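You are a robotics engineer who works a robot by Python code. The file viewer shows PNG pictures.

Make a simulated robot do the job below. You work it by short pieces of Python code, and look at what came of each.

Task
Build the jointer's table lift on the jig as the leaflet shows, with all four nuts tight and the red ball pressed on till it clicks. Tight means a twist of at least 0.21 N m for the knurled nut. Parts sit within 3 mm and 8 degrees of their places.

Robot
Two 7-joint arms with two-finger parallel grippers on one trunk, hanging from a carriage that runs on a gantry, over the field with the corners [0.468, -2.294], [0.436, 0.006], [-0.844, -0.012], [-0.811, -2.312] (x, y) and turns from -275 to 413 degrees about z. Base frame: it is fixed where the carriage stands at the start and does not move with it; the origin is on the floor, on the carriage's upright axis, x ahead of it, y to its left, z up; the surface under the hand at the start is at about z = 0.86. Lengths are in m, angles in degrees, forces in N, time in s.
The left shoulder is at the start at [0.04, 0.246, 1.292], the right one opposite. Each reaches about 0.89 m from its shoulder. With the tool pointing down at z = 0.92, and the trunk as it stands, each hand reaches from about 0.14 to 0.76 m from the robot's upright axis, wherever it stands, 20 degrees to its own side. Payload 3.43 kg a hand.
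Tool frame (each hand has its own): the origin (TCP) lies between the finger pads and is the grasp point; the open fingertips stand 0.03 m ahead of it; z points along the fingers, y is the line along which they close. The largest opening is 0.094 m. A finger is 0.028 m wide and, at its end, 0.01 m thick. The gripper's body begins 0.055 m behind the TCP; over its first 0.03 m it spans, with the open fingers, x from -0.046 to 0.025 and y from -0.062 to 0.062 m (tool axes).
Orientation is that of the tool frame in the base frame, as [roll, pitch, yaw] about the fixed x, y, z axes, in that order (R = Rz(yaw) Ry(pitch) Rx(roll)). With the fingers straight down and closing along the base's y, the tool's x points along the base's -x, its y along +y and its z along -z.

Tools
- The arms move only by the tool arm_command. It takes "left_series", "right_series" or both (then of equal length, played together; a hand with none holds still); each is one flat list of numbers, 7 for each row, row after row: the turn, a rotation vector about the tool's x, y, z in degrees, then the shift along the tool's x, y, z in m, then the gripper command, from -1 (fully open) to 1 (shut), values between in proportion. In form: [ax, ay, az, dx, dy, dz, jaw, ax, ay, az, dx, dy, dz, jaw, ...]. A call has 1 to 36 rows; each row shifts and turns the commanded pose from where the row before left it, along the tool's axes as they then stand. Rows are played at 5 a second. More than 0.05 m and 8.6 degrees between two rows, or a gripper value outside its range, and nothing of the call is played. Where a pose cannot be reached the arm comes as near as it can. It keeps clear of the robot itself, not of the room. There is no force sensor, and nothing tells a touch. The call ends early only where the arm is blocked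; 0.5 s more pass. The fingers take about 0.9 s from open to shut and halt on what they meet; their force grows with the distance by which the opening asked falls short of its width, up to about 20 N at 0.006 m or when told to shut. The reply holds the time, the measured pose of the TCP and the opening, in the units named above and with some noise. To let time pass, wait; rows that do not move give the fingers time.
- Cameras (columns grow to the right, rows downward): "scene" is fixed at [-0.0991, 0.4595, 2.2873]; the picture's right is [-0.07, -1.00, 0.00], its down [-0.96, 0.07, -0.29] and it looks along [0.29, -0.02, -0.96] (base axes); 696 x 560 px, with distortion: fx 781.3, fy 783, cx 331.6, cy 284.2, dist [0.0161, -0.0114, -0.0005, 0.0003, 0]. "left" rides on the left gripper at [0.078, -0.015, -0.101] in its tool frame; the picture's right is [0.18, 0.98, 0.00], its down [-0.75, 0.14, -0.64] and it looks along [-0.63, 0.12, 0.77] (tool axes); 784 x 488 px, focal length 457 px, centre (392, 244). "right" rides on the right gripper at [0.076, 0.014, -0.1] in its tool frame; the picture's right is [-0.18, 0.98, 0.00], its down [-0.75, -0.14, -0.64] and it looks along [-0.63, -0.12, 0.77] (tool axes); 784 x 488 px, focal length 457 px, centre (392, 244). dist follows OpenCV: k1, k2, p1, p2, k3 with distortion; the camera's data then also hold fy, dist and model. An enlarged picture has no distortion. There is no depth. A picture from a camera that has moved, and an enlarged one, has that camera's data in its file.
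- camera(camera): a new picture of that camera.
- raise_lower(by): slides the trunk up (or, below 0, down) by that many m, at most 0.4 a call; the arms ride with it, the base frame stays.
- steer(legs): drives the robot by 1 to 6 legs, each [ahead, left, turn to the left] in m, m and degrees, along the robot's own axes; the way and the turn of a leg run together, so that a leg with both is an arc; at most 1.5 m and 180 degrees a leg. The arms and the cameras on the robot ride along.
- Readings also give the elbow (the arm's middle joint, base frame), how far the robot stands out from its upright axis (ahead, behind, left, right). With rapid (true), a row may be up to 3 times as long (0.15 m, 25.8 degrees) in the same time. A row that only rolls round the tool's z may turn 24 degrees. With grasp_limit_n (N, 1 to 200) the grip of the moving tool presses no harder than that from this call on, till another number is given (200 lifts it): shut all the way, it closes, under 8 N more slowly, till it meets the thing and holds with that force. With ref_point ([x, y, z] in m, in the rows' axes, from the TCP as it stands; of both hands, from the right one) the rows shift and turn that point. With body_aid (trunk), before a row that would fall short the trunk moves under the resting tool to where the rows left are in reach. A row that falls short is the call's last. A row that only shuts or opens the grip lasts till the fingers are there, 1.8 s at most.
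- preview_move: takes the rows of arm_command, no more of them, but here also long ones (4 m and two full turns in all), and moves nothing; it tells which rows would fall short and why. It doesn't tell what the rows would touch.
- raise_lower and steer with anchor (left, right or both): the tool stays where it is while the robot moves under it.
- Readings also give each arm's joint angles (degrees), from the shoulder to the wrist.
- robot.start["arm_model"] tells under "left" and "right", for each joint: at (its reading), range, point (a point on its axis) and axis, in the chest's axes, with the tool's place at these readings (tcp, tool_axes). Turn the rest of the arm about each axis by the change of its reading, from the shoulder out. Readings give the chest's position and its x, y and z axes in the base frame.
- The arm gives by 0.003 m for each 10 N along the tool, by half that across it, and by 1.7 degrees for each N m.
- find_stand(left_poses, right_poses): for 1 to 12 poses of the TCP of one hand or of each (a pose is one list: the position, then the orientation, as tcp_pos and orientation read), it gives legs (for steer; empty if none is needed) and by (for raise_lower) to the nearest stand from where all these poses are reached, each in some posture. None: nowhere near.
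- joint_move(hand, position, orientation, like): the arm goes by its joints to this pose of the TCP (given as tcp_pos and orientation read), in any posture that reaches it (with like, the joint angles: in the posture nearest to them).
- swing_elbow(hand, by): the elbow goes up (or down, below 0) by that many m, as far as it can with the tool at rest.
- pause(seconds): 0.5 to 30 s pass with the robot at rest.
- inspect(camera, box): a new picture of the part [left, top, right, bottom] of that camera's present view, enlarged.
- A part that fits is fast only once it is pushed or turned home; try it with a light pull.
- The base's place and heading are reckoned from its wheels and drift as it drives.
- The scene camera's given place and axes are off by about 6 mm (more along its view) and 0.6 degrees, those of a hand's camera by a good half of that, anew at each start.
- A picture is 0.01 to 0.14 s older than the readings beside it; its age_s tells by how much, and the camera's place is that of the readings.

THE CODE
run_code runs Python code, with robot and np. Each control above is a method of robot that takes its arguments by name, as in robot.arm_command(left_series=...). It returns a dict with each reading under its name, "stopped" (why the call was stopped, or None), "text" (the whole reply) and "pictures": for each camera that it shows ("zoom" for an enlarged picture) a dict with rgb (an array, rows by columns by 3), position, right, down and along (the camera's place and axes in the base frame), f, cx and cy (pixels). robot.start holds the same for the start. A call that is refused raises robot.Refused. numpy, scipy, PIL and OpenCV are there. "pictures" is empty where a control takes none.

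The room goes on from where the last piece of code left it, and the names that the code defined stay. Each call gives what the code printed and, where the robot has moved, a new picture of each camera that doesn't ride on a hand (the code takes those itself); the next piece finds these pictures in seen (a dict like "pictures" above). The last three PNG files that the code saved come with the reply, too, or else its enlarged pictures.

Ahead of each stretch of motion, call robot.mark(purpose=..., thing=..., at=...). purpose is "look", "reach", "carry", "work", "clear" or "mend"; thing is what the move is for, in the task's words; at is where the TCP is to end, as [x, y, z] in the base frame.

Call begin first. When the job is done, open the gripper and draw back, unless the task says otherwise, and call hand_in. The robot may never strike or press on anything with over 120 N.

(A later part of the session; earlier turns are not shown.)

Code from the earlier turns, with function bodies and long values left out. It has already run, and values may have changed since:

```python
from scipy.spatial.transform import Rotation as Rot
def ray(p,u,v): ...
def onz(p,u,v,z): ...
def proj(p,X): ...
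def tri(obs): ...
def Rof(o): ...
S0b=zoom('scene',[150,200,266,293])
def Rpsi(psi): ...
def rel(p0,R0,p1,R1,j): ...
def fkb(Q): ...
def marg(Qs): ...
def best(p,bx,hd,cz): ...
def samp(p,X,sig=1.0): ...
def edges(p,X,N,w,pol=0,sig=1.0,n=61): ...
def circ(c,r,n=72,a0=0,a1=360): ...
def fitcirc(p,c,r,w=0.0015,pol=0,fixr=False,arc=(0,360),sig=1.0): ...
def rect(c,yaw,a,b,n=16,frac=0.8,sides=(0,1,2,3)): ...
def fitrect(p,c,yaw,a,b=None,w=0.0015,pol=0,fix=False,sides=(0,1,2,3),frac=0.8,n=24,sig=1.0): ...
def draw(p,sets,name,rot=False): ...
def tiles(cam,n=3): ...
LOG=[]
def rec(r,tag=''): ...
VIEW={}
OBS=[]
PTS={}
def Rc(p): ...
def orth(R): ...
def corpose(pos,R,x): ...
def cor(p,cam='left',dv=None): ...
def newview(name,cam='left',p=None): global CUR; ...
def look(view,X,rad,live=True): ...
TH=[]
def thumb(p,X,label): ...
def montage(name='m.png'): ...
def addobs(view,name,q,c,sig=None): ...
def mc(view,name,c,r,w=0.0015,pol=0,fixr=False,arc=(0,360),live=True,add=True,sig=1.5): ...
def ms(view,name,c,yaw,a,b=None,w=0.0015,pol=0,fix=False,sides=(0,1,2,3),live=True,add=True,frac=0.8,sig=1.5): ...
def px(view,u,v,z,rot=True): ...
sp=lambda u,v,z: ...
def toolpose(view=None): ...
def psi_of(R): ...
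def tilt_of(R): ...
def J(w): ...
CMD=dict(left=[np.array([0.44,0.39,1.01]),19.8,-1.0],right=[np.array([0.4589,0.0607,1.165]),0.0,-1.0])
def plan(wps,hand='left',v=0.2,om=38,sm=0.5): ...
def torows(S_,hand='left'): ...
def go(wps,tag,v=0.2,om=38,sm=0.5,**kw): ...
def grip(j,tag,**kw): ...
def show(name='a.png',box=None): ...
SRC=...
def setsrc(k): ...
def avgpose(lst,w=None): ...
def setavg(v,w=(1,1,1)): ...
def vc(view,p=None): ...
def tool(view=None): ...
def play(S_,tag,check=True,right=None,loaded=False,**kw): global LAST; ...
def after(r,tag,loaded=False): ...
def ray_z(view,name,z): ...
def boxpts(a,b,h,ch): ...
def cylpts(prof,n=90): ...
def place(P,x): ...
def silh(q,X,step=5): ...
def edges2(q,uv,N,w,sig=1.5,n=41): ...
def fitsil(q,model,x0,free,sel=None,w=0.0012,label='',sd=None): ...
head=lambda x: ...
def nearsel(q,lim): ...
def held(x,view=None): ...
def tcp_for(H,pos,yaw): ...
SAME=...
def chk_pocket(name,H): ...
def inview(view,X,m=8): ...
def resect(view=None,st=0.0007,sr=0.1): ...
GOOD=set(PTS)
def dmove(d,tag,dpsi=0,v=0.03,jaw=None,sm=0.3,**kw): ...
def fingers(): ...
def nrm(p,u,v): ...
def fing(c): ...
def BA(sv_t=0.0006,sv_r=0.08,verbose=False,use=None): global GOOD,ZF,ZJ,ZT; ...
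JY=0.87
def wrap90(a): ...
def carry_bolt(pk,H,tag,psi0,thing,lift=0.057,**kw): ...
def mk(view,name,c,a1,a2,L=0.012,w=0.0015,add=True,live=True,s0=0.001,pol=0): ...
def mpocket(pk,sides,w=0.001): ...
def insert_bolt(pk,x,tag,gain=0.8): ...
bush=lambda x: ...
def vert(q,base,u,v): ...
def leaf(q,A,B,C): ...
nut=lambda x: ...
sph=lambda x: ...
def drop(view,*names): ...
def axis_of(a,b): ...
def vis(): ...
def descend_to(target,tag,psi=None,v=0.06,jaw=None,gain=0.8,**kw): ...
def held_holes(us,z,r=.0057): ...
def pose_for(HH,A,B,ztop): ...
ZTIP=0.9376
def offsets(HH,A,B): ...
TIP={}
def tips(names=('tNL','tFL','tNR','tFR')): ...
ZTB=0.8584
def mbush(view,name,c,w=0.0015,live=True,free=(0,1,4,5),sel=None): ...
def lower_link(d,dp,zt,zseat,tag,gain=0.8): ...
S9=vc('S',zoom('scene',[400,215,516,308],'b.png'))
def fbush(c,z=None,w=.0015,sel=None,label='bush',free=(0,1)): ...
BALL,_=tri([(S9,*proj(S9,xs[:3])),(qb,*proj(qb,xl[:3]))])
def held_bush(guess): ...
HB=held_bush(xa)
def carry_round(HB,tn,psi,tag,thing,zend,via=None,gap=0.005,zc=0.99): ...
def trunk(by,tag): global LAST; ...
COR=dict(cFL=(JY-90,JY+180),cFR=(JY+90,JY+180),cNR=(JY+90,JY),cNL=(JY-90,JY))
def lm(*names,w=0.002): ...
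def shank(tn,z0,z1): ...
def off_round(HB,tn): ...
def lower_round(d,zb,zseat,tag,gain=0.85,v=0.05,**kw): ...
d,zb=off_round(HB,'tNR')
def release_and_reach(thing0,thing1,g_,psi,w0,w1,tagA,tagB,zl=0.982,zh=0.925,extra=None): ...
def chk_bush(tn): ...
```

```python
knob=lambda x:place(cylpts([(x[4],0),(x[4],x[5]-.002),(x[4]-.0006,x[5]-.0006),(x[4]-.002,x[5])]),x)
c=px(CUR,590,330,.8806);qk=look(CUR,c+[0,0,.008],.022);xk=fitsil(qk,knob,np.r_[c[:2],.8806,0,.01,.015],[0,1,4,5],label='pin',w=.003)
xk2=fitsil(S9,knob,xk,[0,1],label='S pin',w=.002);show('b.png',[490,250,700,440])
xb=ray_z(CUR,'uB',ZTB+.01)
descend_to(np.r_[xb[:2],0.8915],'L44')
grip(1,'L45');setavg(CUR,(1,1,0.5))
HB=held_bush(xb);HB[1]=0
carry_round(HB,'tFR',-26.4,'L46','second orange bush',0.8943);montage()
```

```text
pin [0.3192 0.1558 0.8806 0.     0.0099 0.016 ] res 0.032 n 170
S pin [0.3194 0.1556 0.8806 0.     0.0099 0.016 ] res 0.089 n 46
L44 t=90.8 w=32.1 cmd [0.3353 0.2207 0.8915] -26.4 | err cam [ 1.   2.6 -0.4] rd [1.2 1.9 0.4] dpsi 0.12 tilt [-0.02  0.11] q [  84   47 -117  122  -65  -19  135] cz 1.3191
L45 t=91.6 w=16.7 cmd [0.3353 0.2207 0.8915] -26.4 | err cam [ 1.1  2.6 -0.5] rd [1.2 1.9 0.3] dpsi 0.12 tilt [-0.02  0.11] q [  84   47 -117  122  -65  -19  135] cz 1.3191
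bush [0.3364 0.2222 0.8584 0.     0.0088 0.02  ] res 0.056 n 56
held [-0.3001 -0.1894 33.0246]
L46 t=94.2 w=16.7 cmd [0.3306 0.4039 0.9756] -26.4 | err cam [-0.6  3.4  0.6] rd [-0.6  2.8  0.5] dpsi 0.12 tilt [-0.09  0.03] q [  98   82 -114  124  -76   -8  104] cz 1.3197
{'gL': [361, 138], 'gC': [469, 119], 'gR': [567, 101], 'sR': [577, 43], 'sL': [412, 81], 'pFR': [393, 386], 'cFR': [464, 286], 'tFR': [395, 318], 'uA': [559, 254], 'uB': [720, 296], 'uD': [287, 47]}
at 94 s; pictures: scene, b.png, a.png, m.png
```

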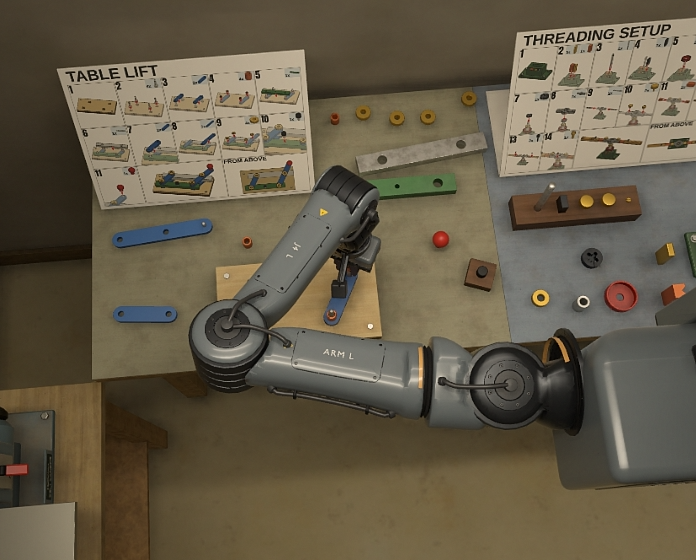

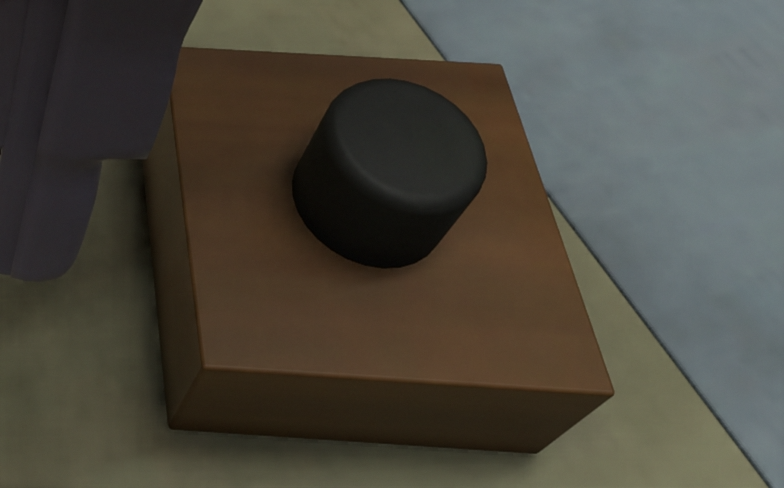

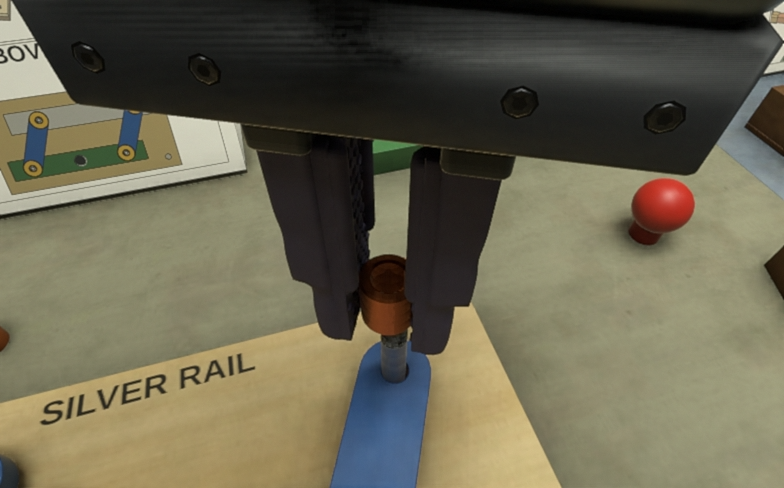

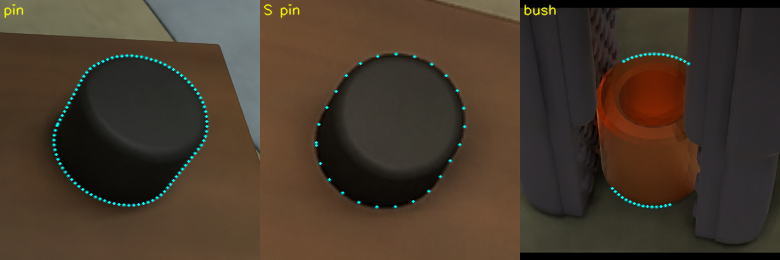

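```python
PTS['ball']=BALL.copy();GOOD.add('ball')
def mball():
    q=look(CUR,PTS['ball'],.03);x=fitsil(q,sph,np.r_[PTS['ball'],0,.016],[0,1,4],label='ball',w=.002);addobs(CUR,'ball',q,x[:3],2e-4)
mk(CUR,'cFR',PTS['cFR'],*COR['cFR'],s0=.045,L=.07,w=.002);mball();resect()
e=shank('tFR',.9,.912);montage();d,zb=off_round(HB,'tFR');d=d+e;assert np.linalg.norm(d)<0.0045
lower_round(d,zb,0.8948,'L47',gain=0.9);show('a.png')
```

```text
L46 cFR [0.3723 0.355  0.88  ] res [0.281 0.05 ]
ball [0.3914 0.224  0.8832 0.     0.0158] res 0.057 n 175
resect L46 {'cFR': 0.7, 'ball': 0.3} shift [ 0.14 -0.47 -0.67] rot [ 0.03  0.04 -0.05] | tool-cmd [-0.37  2.12 -0.3 ] dpsi 0.16 tilt [-0.09  0.04]
shank side offs [-0.03 -0.17]
offset [ 0.42 -2.14 -4.7 ]
L47 t=96.4 w=16.7 cmd [0.331  0.4019 0.9281] -26.4 | err cam [0.1 1.7 0.1] rd [ 0.   0.6 -0.1] dpsi 0.11 tilt [-0.01  0.21] q [  91   78 -118  120  -67  -13  102] cz 1.3224
bottom at [0.3313 0.403  0.8951]
at 96 s; pictures: scene, m.png, a.png
```

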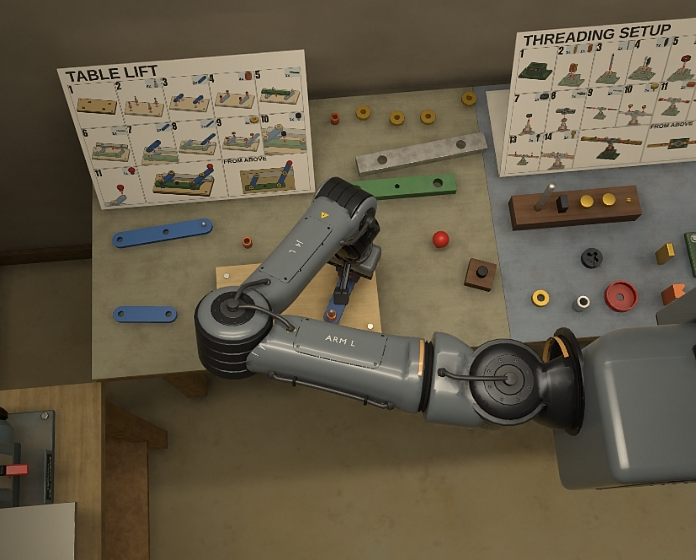

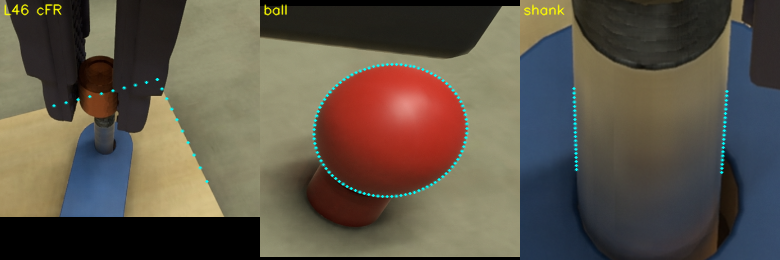

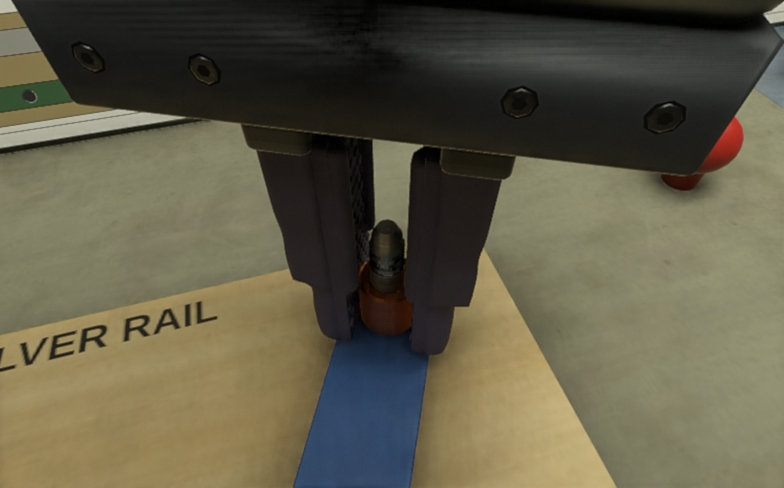

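```python
drop('L46','cFR');OBS[:]=[o for o in OBS if o[1][0] not in 'ut' and o[1]!='ball']
def snap(): show('b.png',[290,180,500,380])
release_and_reach('second orange bush','third orange bush',np.r_[PTS['uC'][:2],.8915],-26.4,.034,.032,'L48','L49',extra=snap)
lm('uC',w=.003);montage()
```

```text
L48 t=97.1 w=34.0 cmd [0.331  0.4019 0.9281] -26.4 | err cam [-0.4  0.3  0.7] rd [-0.8  0.6  0.4] dpsi 0.09 tilt [-0.02  0.22] q [  91   79 -118  120  -67  -13  103] cz 1.3224
L49 t=99.8 w=32.1 cmd [0.4165 0.5943 0.925 ] -26.4 | err cam [0.1 1.9 0.4] rd [-0.5  1.  -0.5] dpsi 0.01 tilt [0.15 0.04] q [  92   74 -119   78  -64    6   68] cz 1.3227
{'gL': [721, 100], 'pinT': [132, 288], 'sL': [727, 38], 'uC': [391, 346]}
uC [0.4161 0.5941 0.8584 0.     0.0088 0.02  ] res 0.067 n 172
resect L49 {'uC': 0.0} shift [0.31 0.16 0.13] rot [-0.02  0.01  0.  ] | tool-cmd [0.17 1.37 0.12] dpsi 0.02 tilt [0.14 0.04]
at 100 s; pictures: scene, b.png, a.png, m.png
```

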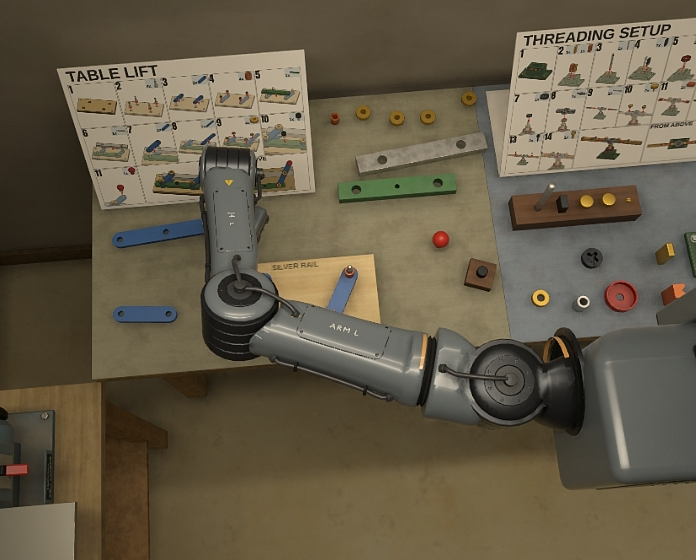

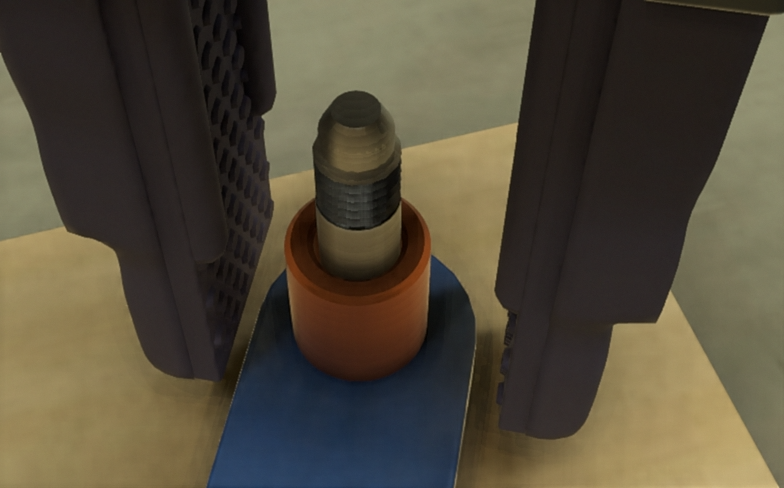

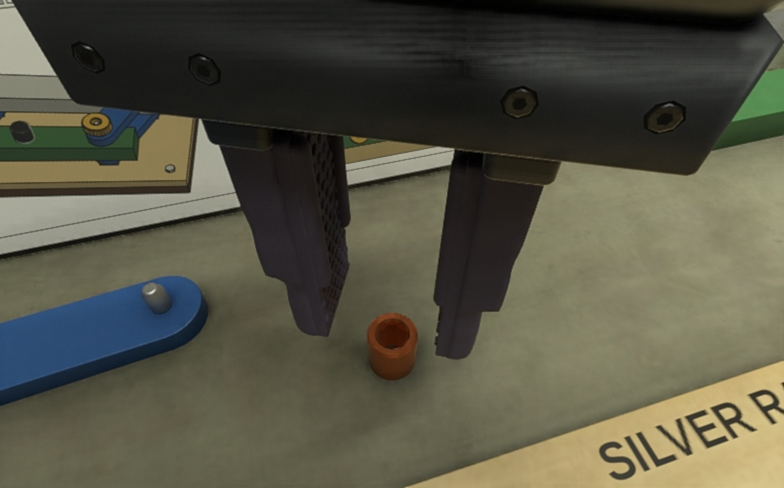

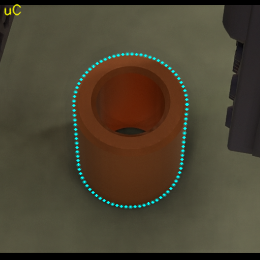

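```python
PEG=vc(CUR,show('b.png',[90,255,220,336]))
mc(CUR,'pinT',px(CUR,149,288,.88),.0018,.0008,-1);mc('S','pinT',onz(vc('S',S0b),320,142,.88),.0018,.0008,-1,live=False)
print(tri([(vc(v),*proj(vc(v),ray_z(v,'pinT',.88))) for v in(CUR,'S','L0')]))
xc=ray_z(CUR,'uC',ZTB+.01)
descend_to(np.r_[xc[:2],0.8915],'L50')
grip(1,'L51');setavg(CUR,(1,1,0.5))
HB=held_bush(xc);HB[1]=0
carry_round(HB,'tNL',-26.4,'L52','third orange bush',0.8943,zc=0.992);montage()
```

```text
L49 pinT [0.4586 0.6762 0.88  ] d 5.04 res 0.032 n 84
S pinT [0.4579 0.6762 0.88  ] d 4.22 res 0.074 n 84
(array([0.4577, 0.6759, 0.8807]), [np.float64(0.00021726329599609483), np.float64(0.00018180458027695041), np.float64(0.0002057817509028567)])
L50 t=101.1 w=32.1 cmd [0.4164 0.5932 0.8915] -26.4 | err cam [-1.1  2.2 -0.5] rd [-0.9  0.7 -0.4] dpsi 0.08 tilt [0.22 0.05] q [  87   72 -119   76  -59    7   69] cz 1.3227
L51 t=101.8 w=17.1 cmd [0.4164 0.5932 0.8915] -26.4 | err cam [-1.   2.2 -0.5] rd [-0.8  0.8 -0.4] dpsi 0.08 tilt [0.22 0.05] q [  87   72 -119   76  -59    7   69] cz 1.3227
bush [0.4161 0.5937 0.8584 0.     0.0088 0.02  ] res 0.069 n 49
held [-0.6455 -0.4918 32.7224]
L52 t=104.7 w=17.0 cmd [0.2483 0.603  0.9753] -26.4 | err cam [-0.1 -0.1  0. ] rd [ 0.7  0.6 -0.2] dpsi 0.10 tilt [0.22 0.06] q [  88  106 -104  106  -75   -4   63] cz 1.3229
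{'gL': [558, 45], 'gC': [637, 33], 'gR': [710, 22], 'pinT': [195, 132], 'lkM': [93, 173], 'l1R': [141, 266], 'sL': [580, 9], 'l2R': [54, 408], 'pFR': [661, 180], 'pNL': [389, 390], 'pNR': [698, 300], 'pFL': [417, 236], 'cFL': [245, 219], 'tFL': [423, 152], 'tNL': [389, 320], 'cFR': [685, 129], 'tNR': [771, 220], 'tFR': [712, 98], 'uA': [738, 118], 'uC': [335, 163]}
at 105 s; pictures: scene, b.png, a.png, m.png
```

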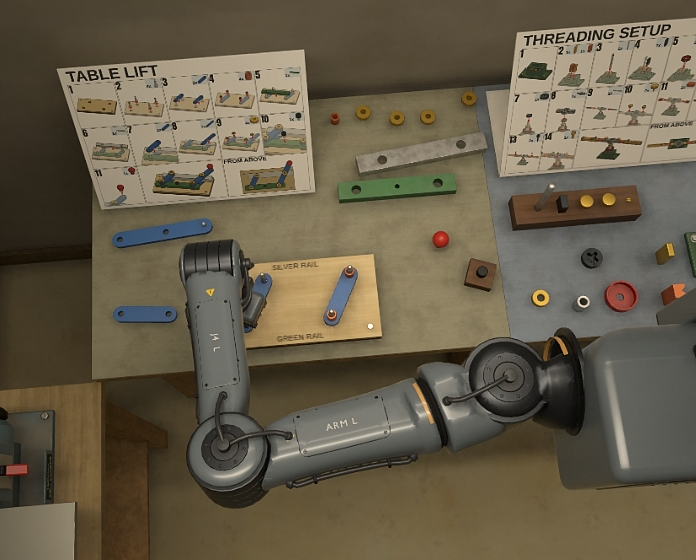

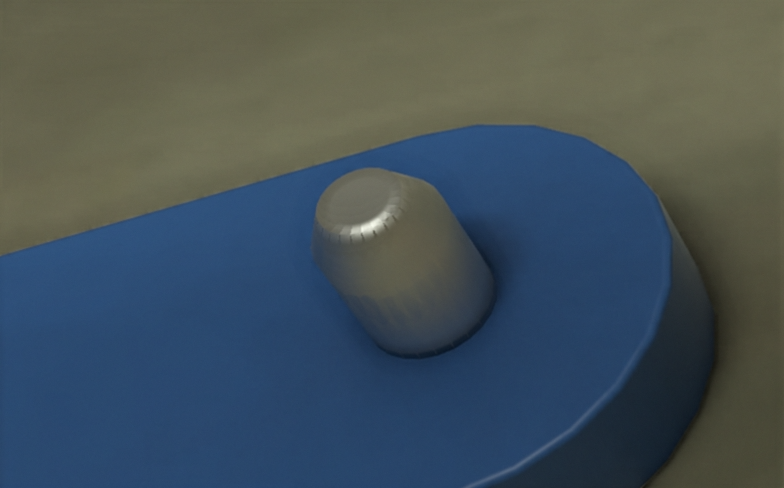

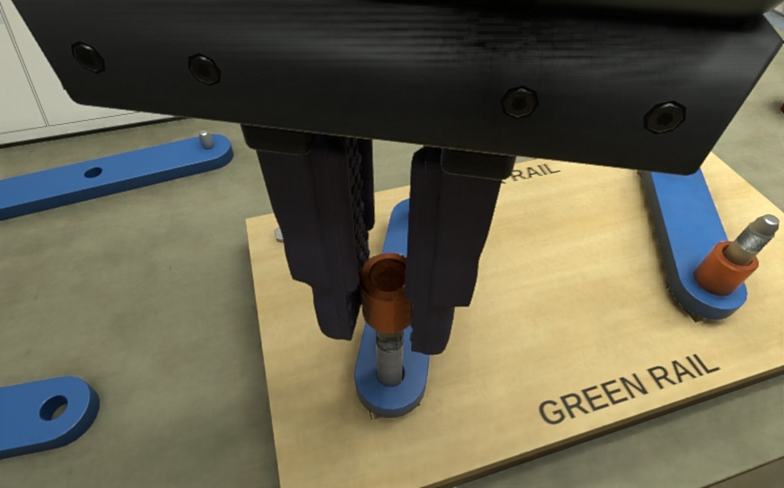

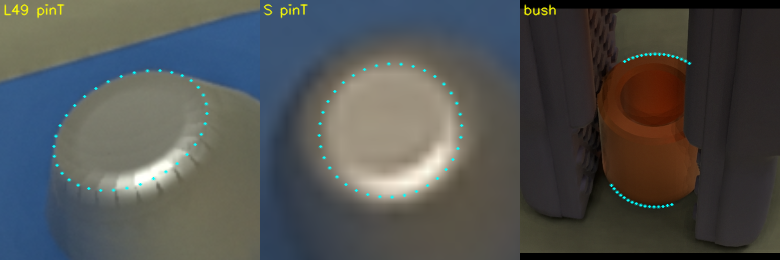

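```python
lm('cFL','l2R','lkM');e=shank('tNL',.9,.912);montage();d,zb=off_round(HB,'tNL');d=d+e;assert np.linalg.norm(d)<0.004
lower_round(d,zb,0.8946,'L53',gain=0.8);show('a.png')
```

```text
L52 cFL [0.3679 0.6547 0.88  ] res [0.017 0.014]
L52 l2R [0.286  0.7475 0.8683] d 11.50 res 0.042 n 90
L52 lkM [0.4503 0.7508 0.8683] d 11.23 res 0.035 n 90
resect L52 {'cFL': 0.6, 'l2R': 0.4, 'lkM': 0.5} shift [-0.23  0.13 -0.26] rot [-0.03  0.01  0.01] | tool-cmd [ 0.06  0.33 -0.3 ] dpsi 0.08 tilt [0.21 0.05]
shank side offs [0.05 0.08]
offset [-0.18 -0.36 -4.7 ]
L53 t=106.8 w=17.0 cmd [0.2481 0.6028 0.9276] -26.4 | err cam [-1.2  0.7  1.6] rd [-1.7 -0.3  0.5] dpsi 0.09 tilt [0.27 0.07] q [  84  103 -110  104  -65   -4   63] cz 1.3229
bottom at [0.2474 0.6027 0.8959]
at 107 s; pictures: scene, m.png, a.png
```

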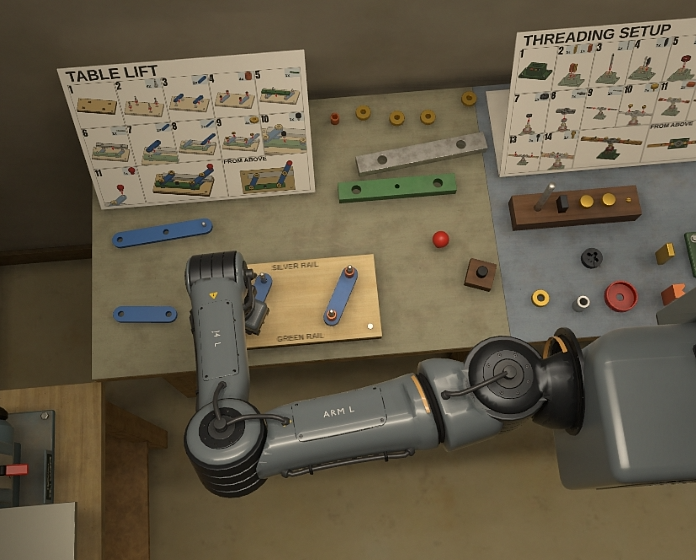

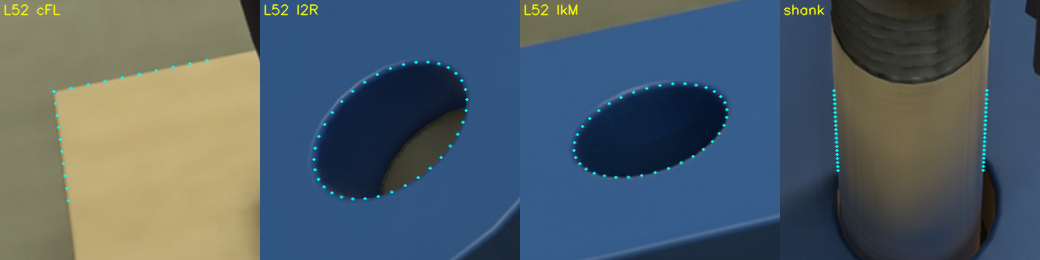

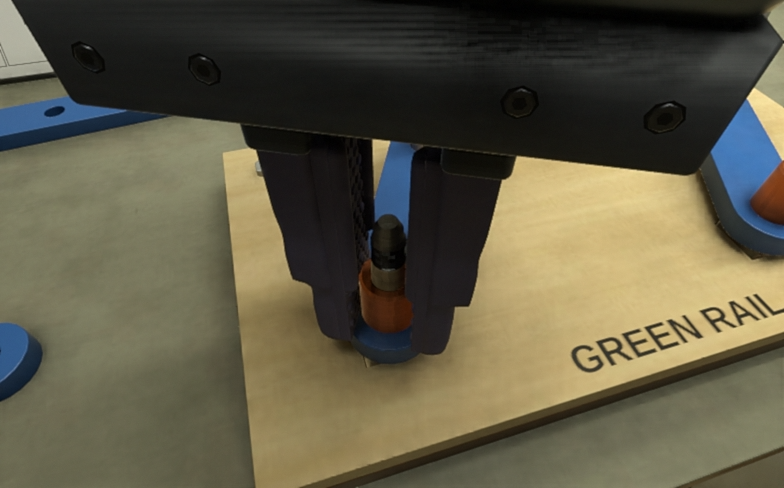

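```python
tp,Rt=tool();q=vc(CUR)
def onx_tool(u,v,x):
    o=Rt.T@(q['position']-tp);d=Rt.T@ray(q,784-u,488-v);return o+d*(x-o[0])/d[0]
print([onx_tool(u,v,.025) for u,v in[(75,101),(697,174),(10,5),(783,50)]],[onx_tool(u,v,.018) for u,v in[(243,147),(513,178)]])
def Rpt(psi,th): return Rpsi(psi)@Rot.from_euler('y',th,degrees=True).as_matrix()
def prevR(poses):
    rows=[];p0=CMD['left'][0];R0_=Rpsi(CMD['left'][1])
    for p,R in poses: rows+=rel(p0,R0_,p,R,0.3);p0=np.array(p,float);R0_=R
    return robot.preview_move(left_series=[float(x) for x in rows])['text']
up=(np.r_[CMD['left'][0][:2],0.985],Rpsi(-26.4));mid=((0.45,0.35,0.985),Rpsi(-26.4))
print('tool z for th=+30 at psi=-90',Rpt(-90,30)[:,2])
def grasp_pose(G,psi,th,zt=0.022): R=Rpt(psi,th);return np.asarray(G)-R@[0,0,zt],R
for nm,G,psi,th in [('D',(.667,.407,.87),-90,30),('D',(.667,.407,.87),60,-12),('D',(.667,.407,.87),45,-25),('n1',(.677,.35,.867),0,0),('n2',(.66,.283,.867),0,0),('n3',(.658,.22,.867),0,0),('n4',(.693,.133,.867),-90,-15),('n4',(.693,.133,.867),-60,-20),('long',(.452,.73,.868),-84,0)]:
    p,R=grasp_pose(G,psi,th);print(nm,psi,th,prevR([up,mid,(p+[0,0,.06],R),(p,R)]))
```

```text
[array([ 0.025 ,  0.0441, -0.0561]), array([ 0.025 , -0.0462, -0.0561]), array([ 0.025 ,  0.0452, -0.0702]), array([ 0.025 , -0.0463, -0.073 ])] [array([ 0.018 ,  0.0225, -0.0451]), array([ 0.018 , -0.0244, -0.0456])]
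tool z for th=+30 at psi=-90 [ 0.     0.5   -0.866]
D -90 30 left hand would fall short: row 3, 4 (row 3: joint 3 at its end (1 is at the shoulder); short by 0.012 m and 3.0 degrees; another posture of the arm reaches the last pose; with body_aid the robot looks for a place from which the rows are in reach)
D 60 -12 every row is in reach
D 45 -25 every row is in reach
n1 0 0 left hand would fall short: row 4 (row 4: joint 3 at its end (1 is at the shoulder); short by 0.061 m and 0.0 degrees; another posture of the arm reaches the last pose; with body_aid the robot looks for a place from which the rows are in reach)
n2 0 0 every row is in reach
n3 0 0 every row is in reach
n4 -90 -15 left hand would fall short: row 4 (row 4: joint 3 at its end (1 is at the shoulder); short by 0.029 m and 0.0 degrees; another posture of the arm reaches the last pose; with body_aid the robot looks for a place from which the rows are in reach)
n4 -60 -20 every row is in reach
long -84 0 every row is in reach
at 107 s; pictures: scene
```

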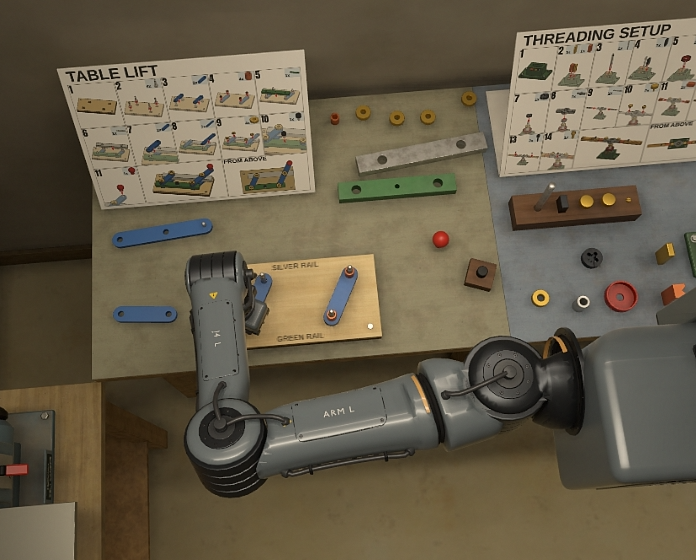

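```python
CTH=dict(left=0.0,right=0.0)
def plan(wps,hand='left',v=0.2,om=38,sm=0.5):
    """wps: (pos,psi or (psi,lean),jaw[,speed]); None keeps the last value"""
    p,ps,j=CMD[hand];K=[np.r_[p,ps,j,CTH[hand]]];T=[0]
    for w_ in wps:
        k=K[-1].copy()
        if w_[0] is not None:k[:3]=w_[0]
        if isinstance(w_[1],tuple):k[3],k[5]=w_[1]
        elif w_[1] is not None:k[3]=w_[1]
        if w_[2] is not None:k[4]=w_[2]
        d=k-K[-1];T.append(T[-1]+max(np.linalg.norm(d[:3])/(w_[3] if len(w_)>3 else v),np.hypot(d[3],d[5])/om,0.02));K.append(k)
    K=np.array(K);n=max(1,int(np.ceil((T[-1]+sm)/0.2-0.3)));ts=np.arange(1,n+1)/n*(T[-1]+sm)
    u=np.linspace(0,sm,41);wt=np.hanning(43)[1:-1];wt/=wt.sum()
    return np.array([[wt@np.interp(t-u,T,K[:,i]) for i in range(6)] for t in ts])
def six(S_,hand):
    S_=np.asarray(S_,float);return S_ if S_.shape[1]==6 else np.c_[S_,np.full(len(S_),CTH[hand])]
def torows(S_,hand='left'):
    p,ps,j=CMD[hand];R=Rpt(ps,CTH[hand]);rows=[]
    for s in six(S_,hand):
        R1=Rpt(s[3],s[5]);rows.append(rel(p,R,s[:3],R1,float(np.clip(s[4],-1,1))));p,R=s[:3],R1
    rows=np.array(rows);rows[np.abs(rows)<1e-9]=0;return rows
def play(S_,tag,check=True,right=None,loaded=False,**kw):
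    global LAST
    S_=six(S_,'left');assert len(S_)<=36,len(S_);assert tag not in VIEW,tag
    a=dict(left_series=torows(S_).ravel().tolist())
    if right is not None:
        right=six(right,'right');n=max(len(S_),len(right));pad=lambda A:np.r_[A,np.tile(A[-1],(n-len(A),1))]
        S_=pad(S_);right=pad(right);a=dict(left_series=torows(S_).ravel().tolist(),right_series=torows(right,'right').ravel().tolist())
    if check:
        t=robot.preview_move(**a)['text']
        if 'every row is in reach' not in t: print('PREVIEW:',t);raise RuntimeError('not in reach')
    r=robot.arm_command(**a,**kw)
    CMD['left']=[S_[-1,:3].copy(),S_[-1,3],float(np.clip(S_[-1,4],-1,1))];CTH['left']=S_[-1,5]
    if right is not None:CMD['right']=[right[-1,:3].copy(),right[-1,3],right[-1,4]];CTH['right']=right[-1,5]
    LAST=r;after(r,tag,loaded)
    if r['stopped']:print(r['text']);raise RuntimeError('stopped')
    return r
def after(r,tag,loaded=False):
    p=robot.camera(camera='left')['pictures']['left'];newview(tag,p=p)
    L=dict(tag=tag,t=r['time'],tcp=np.array(r['left_tcp_pos']),R=Rof(r['left_orientation']),q=np.array(r['left_joint angles']),w=r['left_gripper_width'],chest=r.get('chest position'));LOG.append(L)
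    Rcmd=Rpt(CMD['left'][1],CTH['left'])
    SRC[tag]=dict(cam=toolpose(tag),rd=(L['tcp'],L['R']),cmd=(CMD['left'][0].copy(),Rcmd))
    m_=avgpose([SRC[tag]['cam'],SRC[tag]['rd']]);e=m_[0]-CMD['left'][0]
    setavg(tag,(1,1,0 if loaded or np.linalg.norm(e)>0.004 else 0.5))
    print('%s t=%.1f w=%.1f cmd'%(tag,r['time'],L['w']*1e3),CMD['left'][0],'%.1f %.0f'%(CMD['left'][1],CTH['left']),'| err cam',np.round((SRC[tag]['cam'][0]-CMD['left'][0])*1e3,1),'rd',np.round((L['tcp']-CMD['left'][0])*1e3,1),'rot',np.round(Rot.from_matrix(m_[1]@Rcmd.T).as_rotvec(degrees=True),2),'q',np.round(L['q']).astype(int),'cz',L['chest'][2])
# the leaflet's edge, checked against the first hand picture
q=vc('L1');print('leaflet corner',px('L1',358,276,ZTB),px('L4',591,189,ZTB))
pD,RD=grasp_pose(np.r_[PTS['uD'][:2],0.871],45,-20,0.024);print(pD)
c=CMD['left'][0]
robot.mark(purpose='clear',thing='third orange bush',at=[c[0],c[1],0.985])
grip(J(0.032),'L54',loaded=True);snap()
robot.mark(purpose='reach',thing='fourth orange bush',at=pD.tolist())
go([(np.r_[c[:2],0.987],None,None,0.13),([0.5,0.42,0.99],(22,-13),None),(pD+[-0.015,-0.003,0.085],(45,-20),None),(pD+[0,0,0.04],None,None,0.1)],'L55');show('a.png');vis()
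```

```text
leaflet corner [0.5182 0.4591 0.8584] [0.5187 0.4548 0.8584]
[0.6611 0.4013 0.8936]
L54 t=107.5 w=31.9 cmd [0.2481 0.6028 0.9276] -26.4 0 | err cam [-1.4  1.1  0.4] rd [-2.  -0.3  0.2] rot [0.13 0.12 0.1 ] q [  84  103 -110  103  -65   -4   63] cz 1.3229
L55 t=111.7 w=31.9 cmd [0.6611 0.4013 0.9336] 45.0 -20 | err cam [-0.7  1.1  0.5] rd [-0.5  2.   0.3] rot [-0.11  0.1   0.18] q [ 80  34 -98  51 -65 -16 152] cz 1.3235
{'uD': [384, 395]}
at 112 s; pictures: scene, b.png, a.png
```

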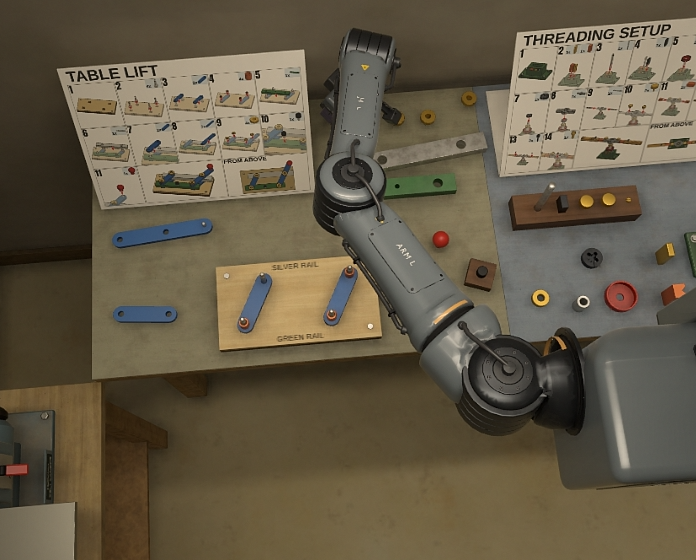

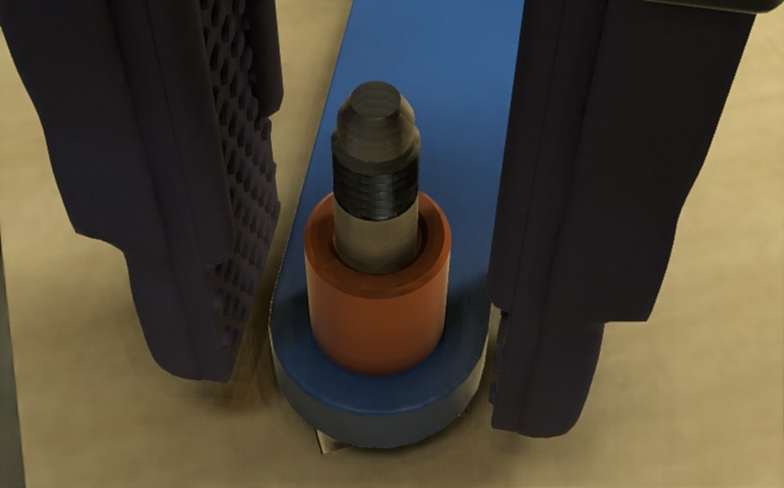

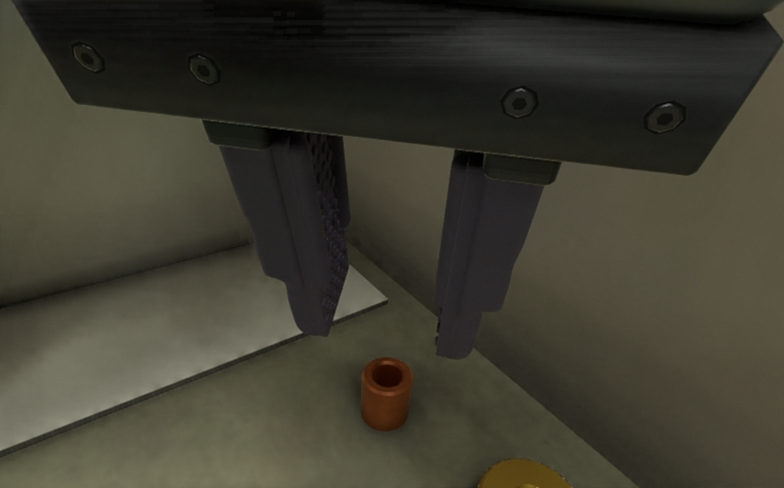

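```python
print('bench edge',[px(CUR,u,v,ZTB) for u,v in[(480,353),(636,483)]],'leaflet base',[px(CUR,u,v,ZTB) for u,v in[(387,302),(0,457)]])
xd=fbush(PTS['uD'],w=.003);tips(('tNL','tFL','tNR'))
pD,RD=grasp_pose(np.r_[xd[:2],0.871],45,-20,0.024)
descend_to(pD,'L56')
grip(1,'L57');show('a.png')
def held_bush(guess):
    tp,Rt=tool();g=np.r_[guess[:2],ZTB];c=g-Rt[:,1]*((g-tp)@Rt[:,1])
    x=fbush(c,sel=lambda Y,x:abs((Y-x[:3])@Rt[:,1]-0.001)<0.0055,w=.0012);HB=Rt.T@(x[:3]-tp);print('held',HB*1e3);return HB
HB=held_bush(xd);montage()
```

```text
bench edge [array([0.7212, 0.411 , 0.8584]), array([0.7228, 0.3394, 0.8584])] leaflet base [array([0.7065, 0.4614, 0.8584]), array([0.5548, 0.4581, 0.8584])]
bush [0.6678 0.4071 0.8584 0.     0.0088 0.02  ] res 0.147 n 183
S tNL [0.2483 0.6028 0.9376] d 4.39 res 0.055 n 90
S tFL [0.3294 0.5639 0.9376] d 4.42 res 0.073 n 90
S tNR [0.2512 0.4429 0.9376] d 4.27 res 0.066 n 90
L56 t=113.4 w=31.9 cmd [0.6623 0.4004 0.8936] 45.0 -20 | err cam [-1.4  0.5  1.8] rd [-0.7  1.7  1.5] rot [-0.07  0.13  0.17] q [ 76  31 -98  45 -60 -15 149] cz 1.3235
L57 t=114.1 w=16.2 cmd [0.6623 0.4004 0.8936] 45.0 -20 | err cam [-1.4  0.5  1.6] rd [-0.8  1.8  1.4] rot [-0.07  0.12  0.18] q [ 76  31 -98  45 -60 -15 149] cz 1.3235
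bush [0.6677 0.4072 0.8584 0.     0.0088 0.02  ] res 0.066 n 54
held [ 4.3491 -0.2826 37.1045]
at 114 s; pictures: scene, a.png, m.png
```

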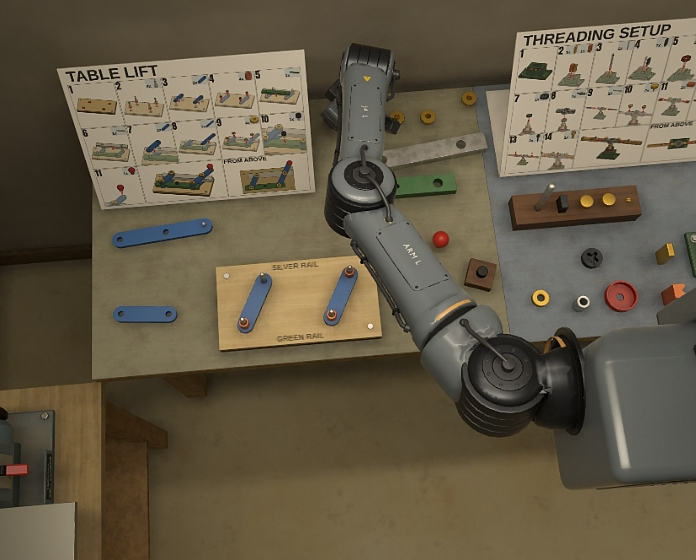

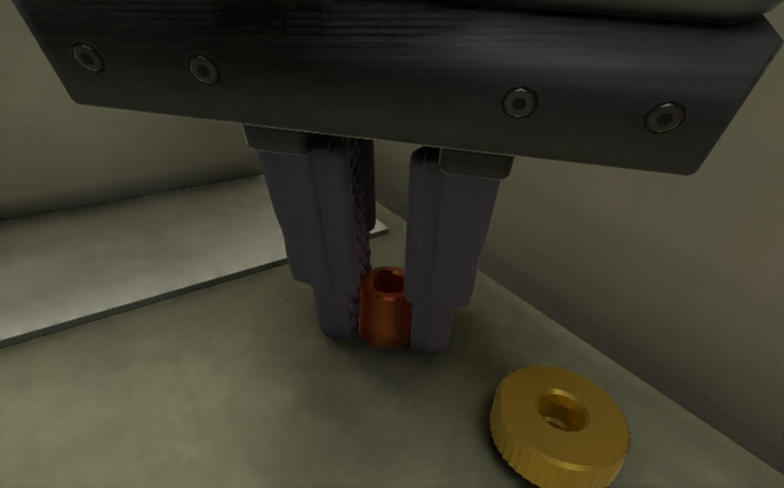

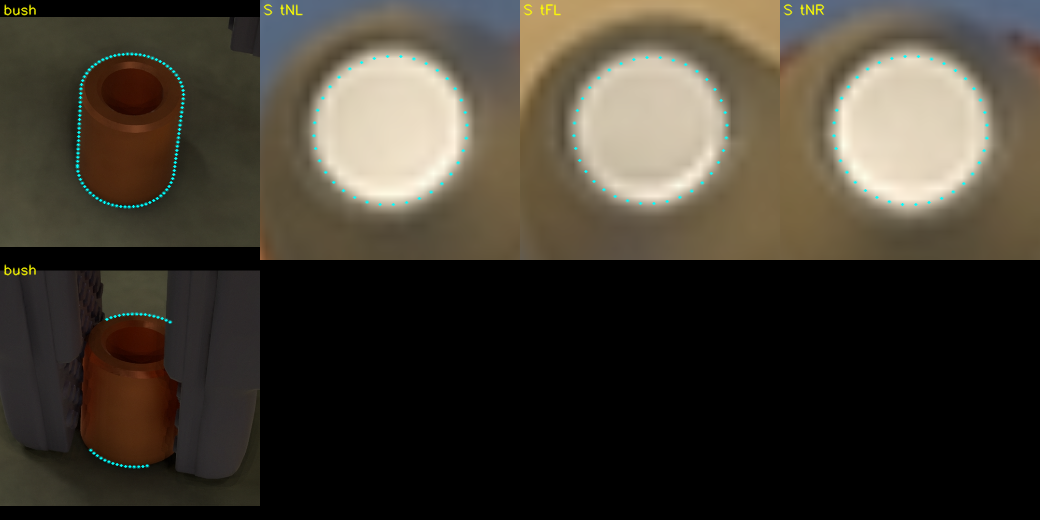

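```python
NZ=vc(CUR,show('b.png',[460,350,660,488]))
HB[1]=0;c=CMD['left'][0]
def carry_round(HB,tn,psi,tag,thing,zend,via=None,gap=0.005,zc=0.99,th=0):
    R=Rpt(psi,th);p_=np.r_[TIP[tn][:2],ZTIP+gap]-R@HB;c=CMD['left'][0]
    robot.mark(purpose='carry',thing=thing,at=[p_[0],p_[1],float(p_[2]-ZTIP-gap+zend)])
    go((via or [(c+[0,0,0.04],None,None,0.11),(np.r_[c[:2]+(p_-c)[:2]*0.25,zc],CMD['left'][1]*.75+psi*.25,None,0.17)])+[(np.r_[p_[:2],zc],(psi,th),None),(p_,None,None,0.05)],tag)
    show('a.png');vis()
carry_round(HB,'tFL',-26,'L58','fourth orange bush',0.8943,via=[(c+[-0.003,-0.002,0.04],None,None,0.1),(c+[-0.04,-0.005,0.095],None,None,0.16),([0.5,0.43,0.997],20,None)],zc=0.995,th=-20)
```

```text
L58 t=118.0 w=16.2 cmd [0.3217 0.5677 0.979 ] -26.0 -20 | err cam [ 0.2  2.9 -0.3] rd [-0.9  1.9  1.1] rot [-0.09  0.07  0.19] q [ 78 107 -99 108 -52   6  65] cz 1.3202
{'gL': [543, 219], 'gC': [621, 212], 'gR': [691, 206], 'pinT': [118, 292], 'sR': [671, 172], 'sL': [559, 187], 'pFR': [689, 380], 'pFL': [380, 452], 'cFL': [144, 416], 'tFL': [390, 342], 'cFR': [698, 316], 'tFR': [743, 287], 'uA': [750, 305], 'uC': [285, 337], 'uD': [438, 163]}
at 118 s; pictures: scene, b.png, a.png
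```

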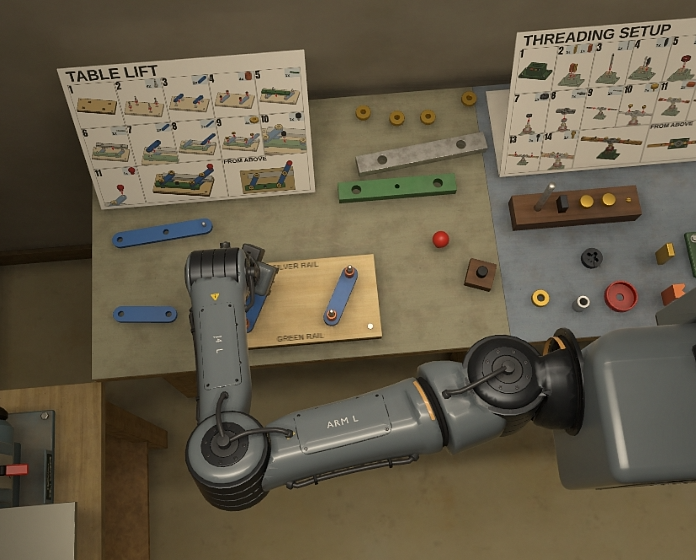

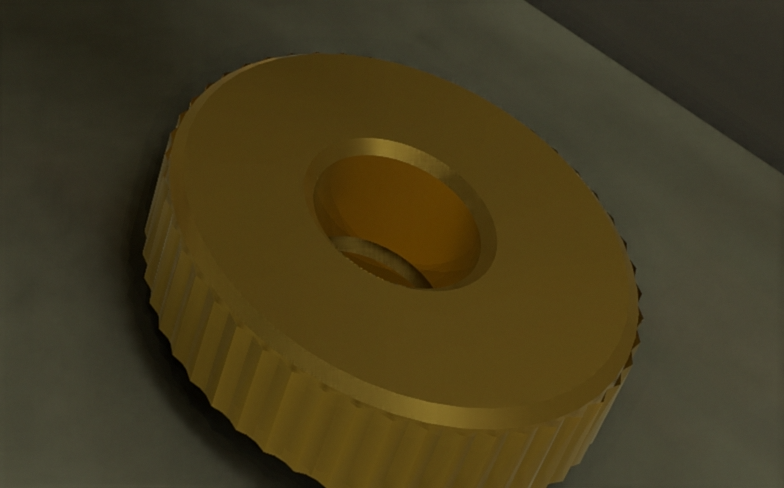

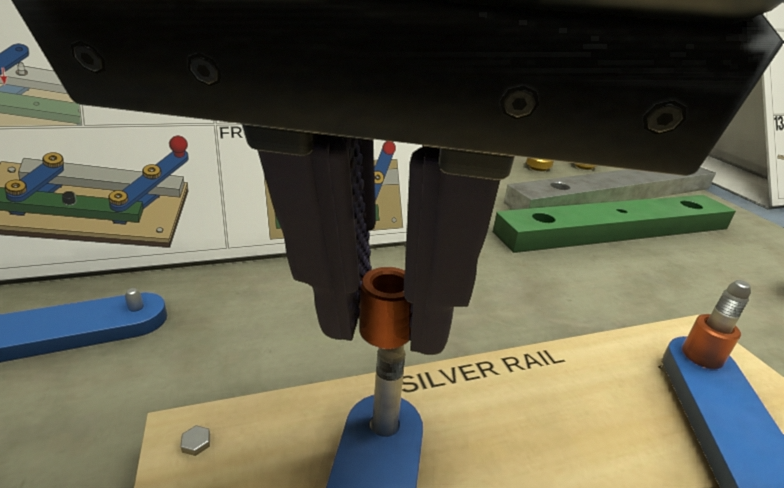

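```python
lm('cFL','gL','gR',w=.003);e=shank('tFL',.9,.914);montage();d,zb=off_round(HB,'tFL');d=d+e;assert np.linalg.norm(d)<0.0045
lower_round(d,zb,0.8946,'L59',gain=0.85);show('a.png')
```

```text
L58 cFL [0.3688 0.6537 0.88  ] res [0.017 0.007]
L58 gL [0.5081 0.3749 0.878 ] d 19.05 res 0.072 n 90
L58 gR [0.5105 0.2143 0.8779] d 19.11 res 0.081 n 90
resect L58 {'cFL': 0.4, 'gL': 0.3, 'gR': 0.1} shift [-0.95  1.   -0.04] rot [ 0.04  0.07 -0.03] | tool-cmd [-1.23  3.11  0.21] dpsi 0.26 tilt [17.56 -8.57]
shank side offs [-0.02 -0.04]
offset [ 1.28 -3.1  -5.21]
L59 t=120.1 w=16.2 cmd [0.3228 0.565  0.9307] -26.0 -20 | err cam [0.6 1.6 1.3] rd [1.  2.1 0.9] rot [0.13 0.01 0.2 ] q [  75  103 -105  106  -42    4   65] cz 1.3202
bottom at [0.3313 0.5632 0.8955]
at 120 s; pictures: scene, m.png, a.png
```

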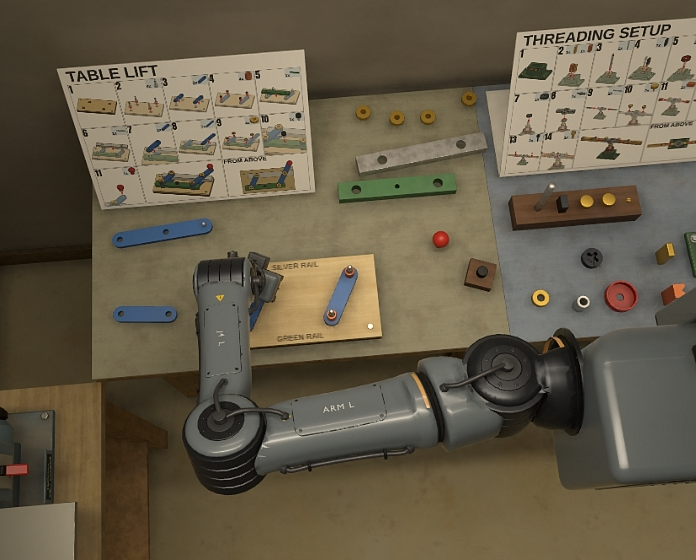

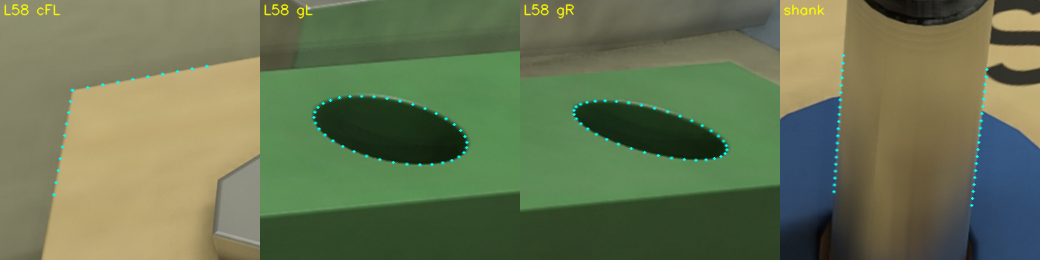

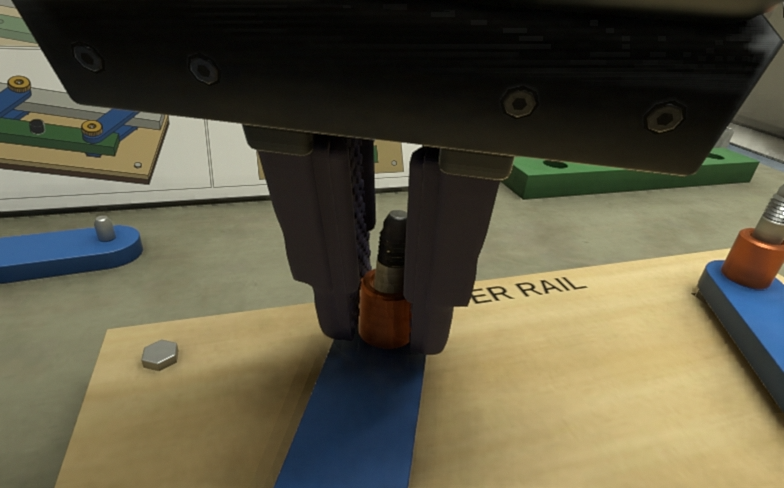

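```python
mg,azg,lg=axis_of('gL','gR');ms_,azs,ls=axis_of('sL','sR');print(mg,azg,lg,PTS['gC'],ms_,azs,ls)
print(ms('S','gw',mg,azg,.22,.035,w=.003,add=False),ms('S','sw',ms_,azs,.25,.035,w=.004,add=False))
c=CMD['left'][0]
robot.mark(purpose='clear',thing='fourth orange bush',at=[c[0],c[1],0.985])
grip(J(0.04),'L60',loaded=True);snap()
robot.mark(purpose='reach',thing='green rail',at=[mg[0],mg[1],0.891])
go([(np.r_[c[:2],0.987],None,None,0.13),(np.r_[mg[:2],0.98]+[-0.015,0.02,0],(azg+5,-1.5),J(0.05)),(np.r_[mg[:2],0.935],(azg,0),None,0.12)],'L61');show('a.png');vis();montage()
```

```text
[0.5081 0.2967 0.8779] -89.105848423324 0.1601853801071442 [0.5081 0.2967 0.878 ] [0.5771 0.2413 0.8779] -82.24930348962897 0.16006607067226897
S gw [0.508  0.293  0.8779] yaw -89.06 a 221.86 b 35.82 res 0.142 n 63
S sw [0.5763 0.2457 0.8779] yaw -82.22 a 250.56 b 36.05 res 0.180 n 74
(array([0.508 , 0.293 , 0.8779]), np.float64(-89.05605183738344)) (array([0.5763, 0.2457, 0.8779]), np.float64(-82.22474548182521))
L60 t=120.9 w=40.3 cmd [0.3228 0.565  0.9307] -26.0 -20 | err cam [0.1 0.6 0.6] rd [0.9 0.9 0.8] rot [0.13 0.05 0.29] q [  75  103 -105  106  -42    4   65] cz 1.3202
L61 t=124.4 w=50.5 cmd [0.5081 0.2967 0.935 ] -89.1 0 | err cam [1.5 2.6 1.5] rd [0.6 1.6 1. ] rot [-0.04  0.01  0.07] q [  90   45 -111   90  -68    0   46] cz 1.3205
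{'gC': [391, 345], 'gR': [422, 197], 'sR': [302, 113], 'sL': [216, 376], 'uA': [726, 401]}
at 124 s; pictures: scene, b.png, a.png, m.png
```

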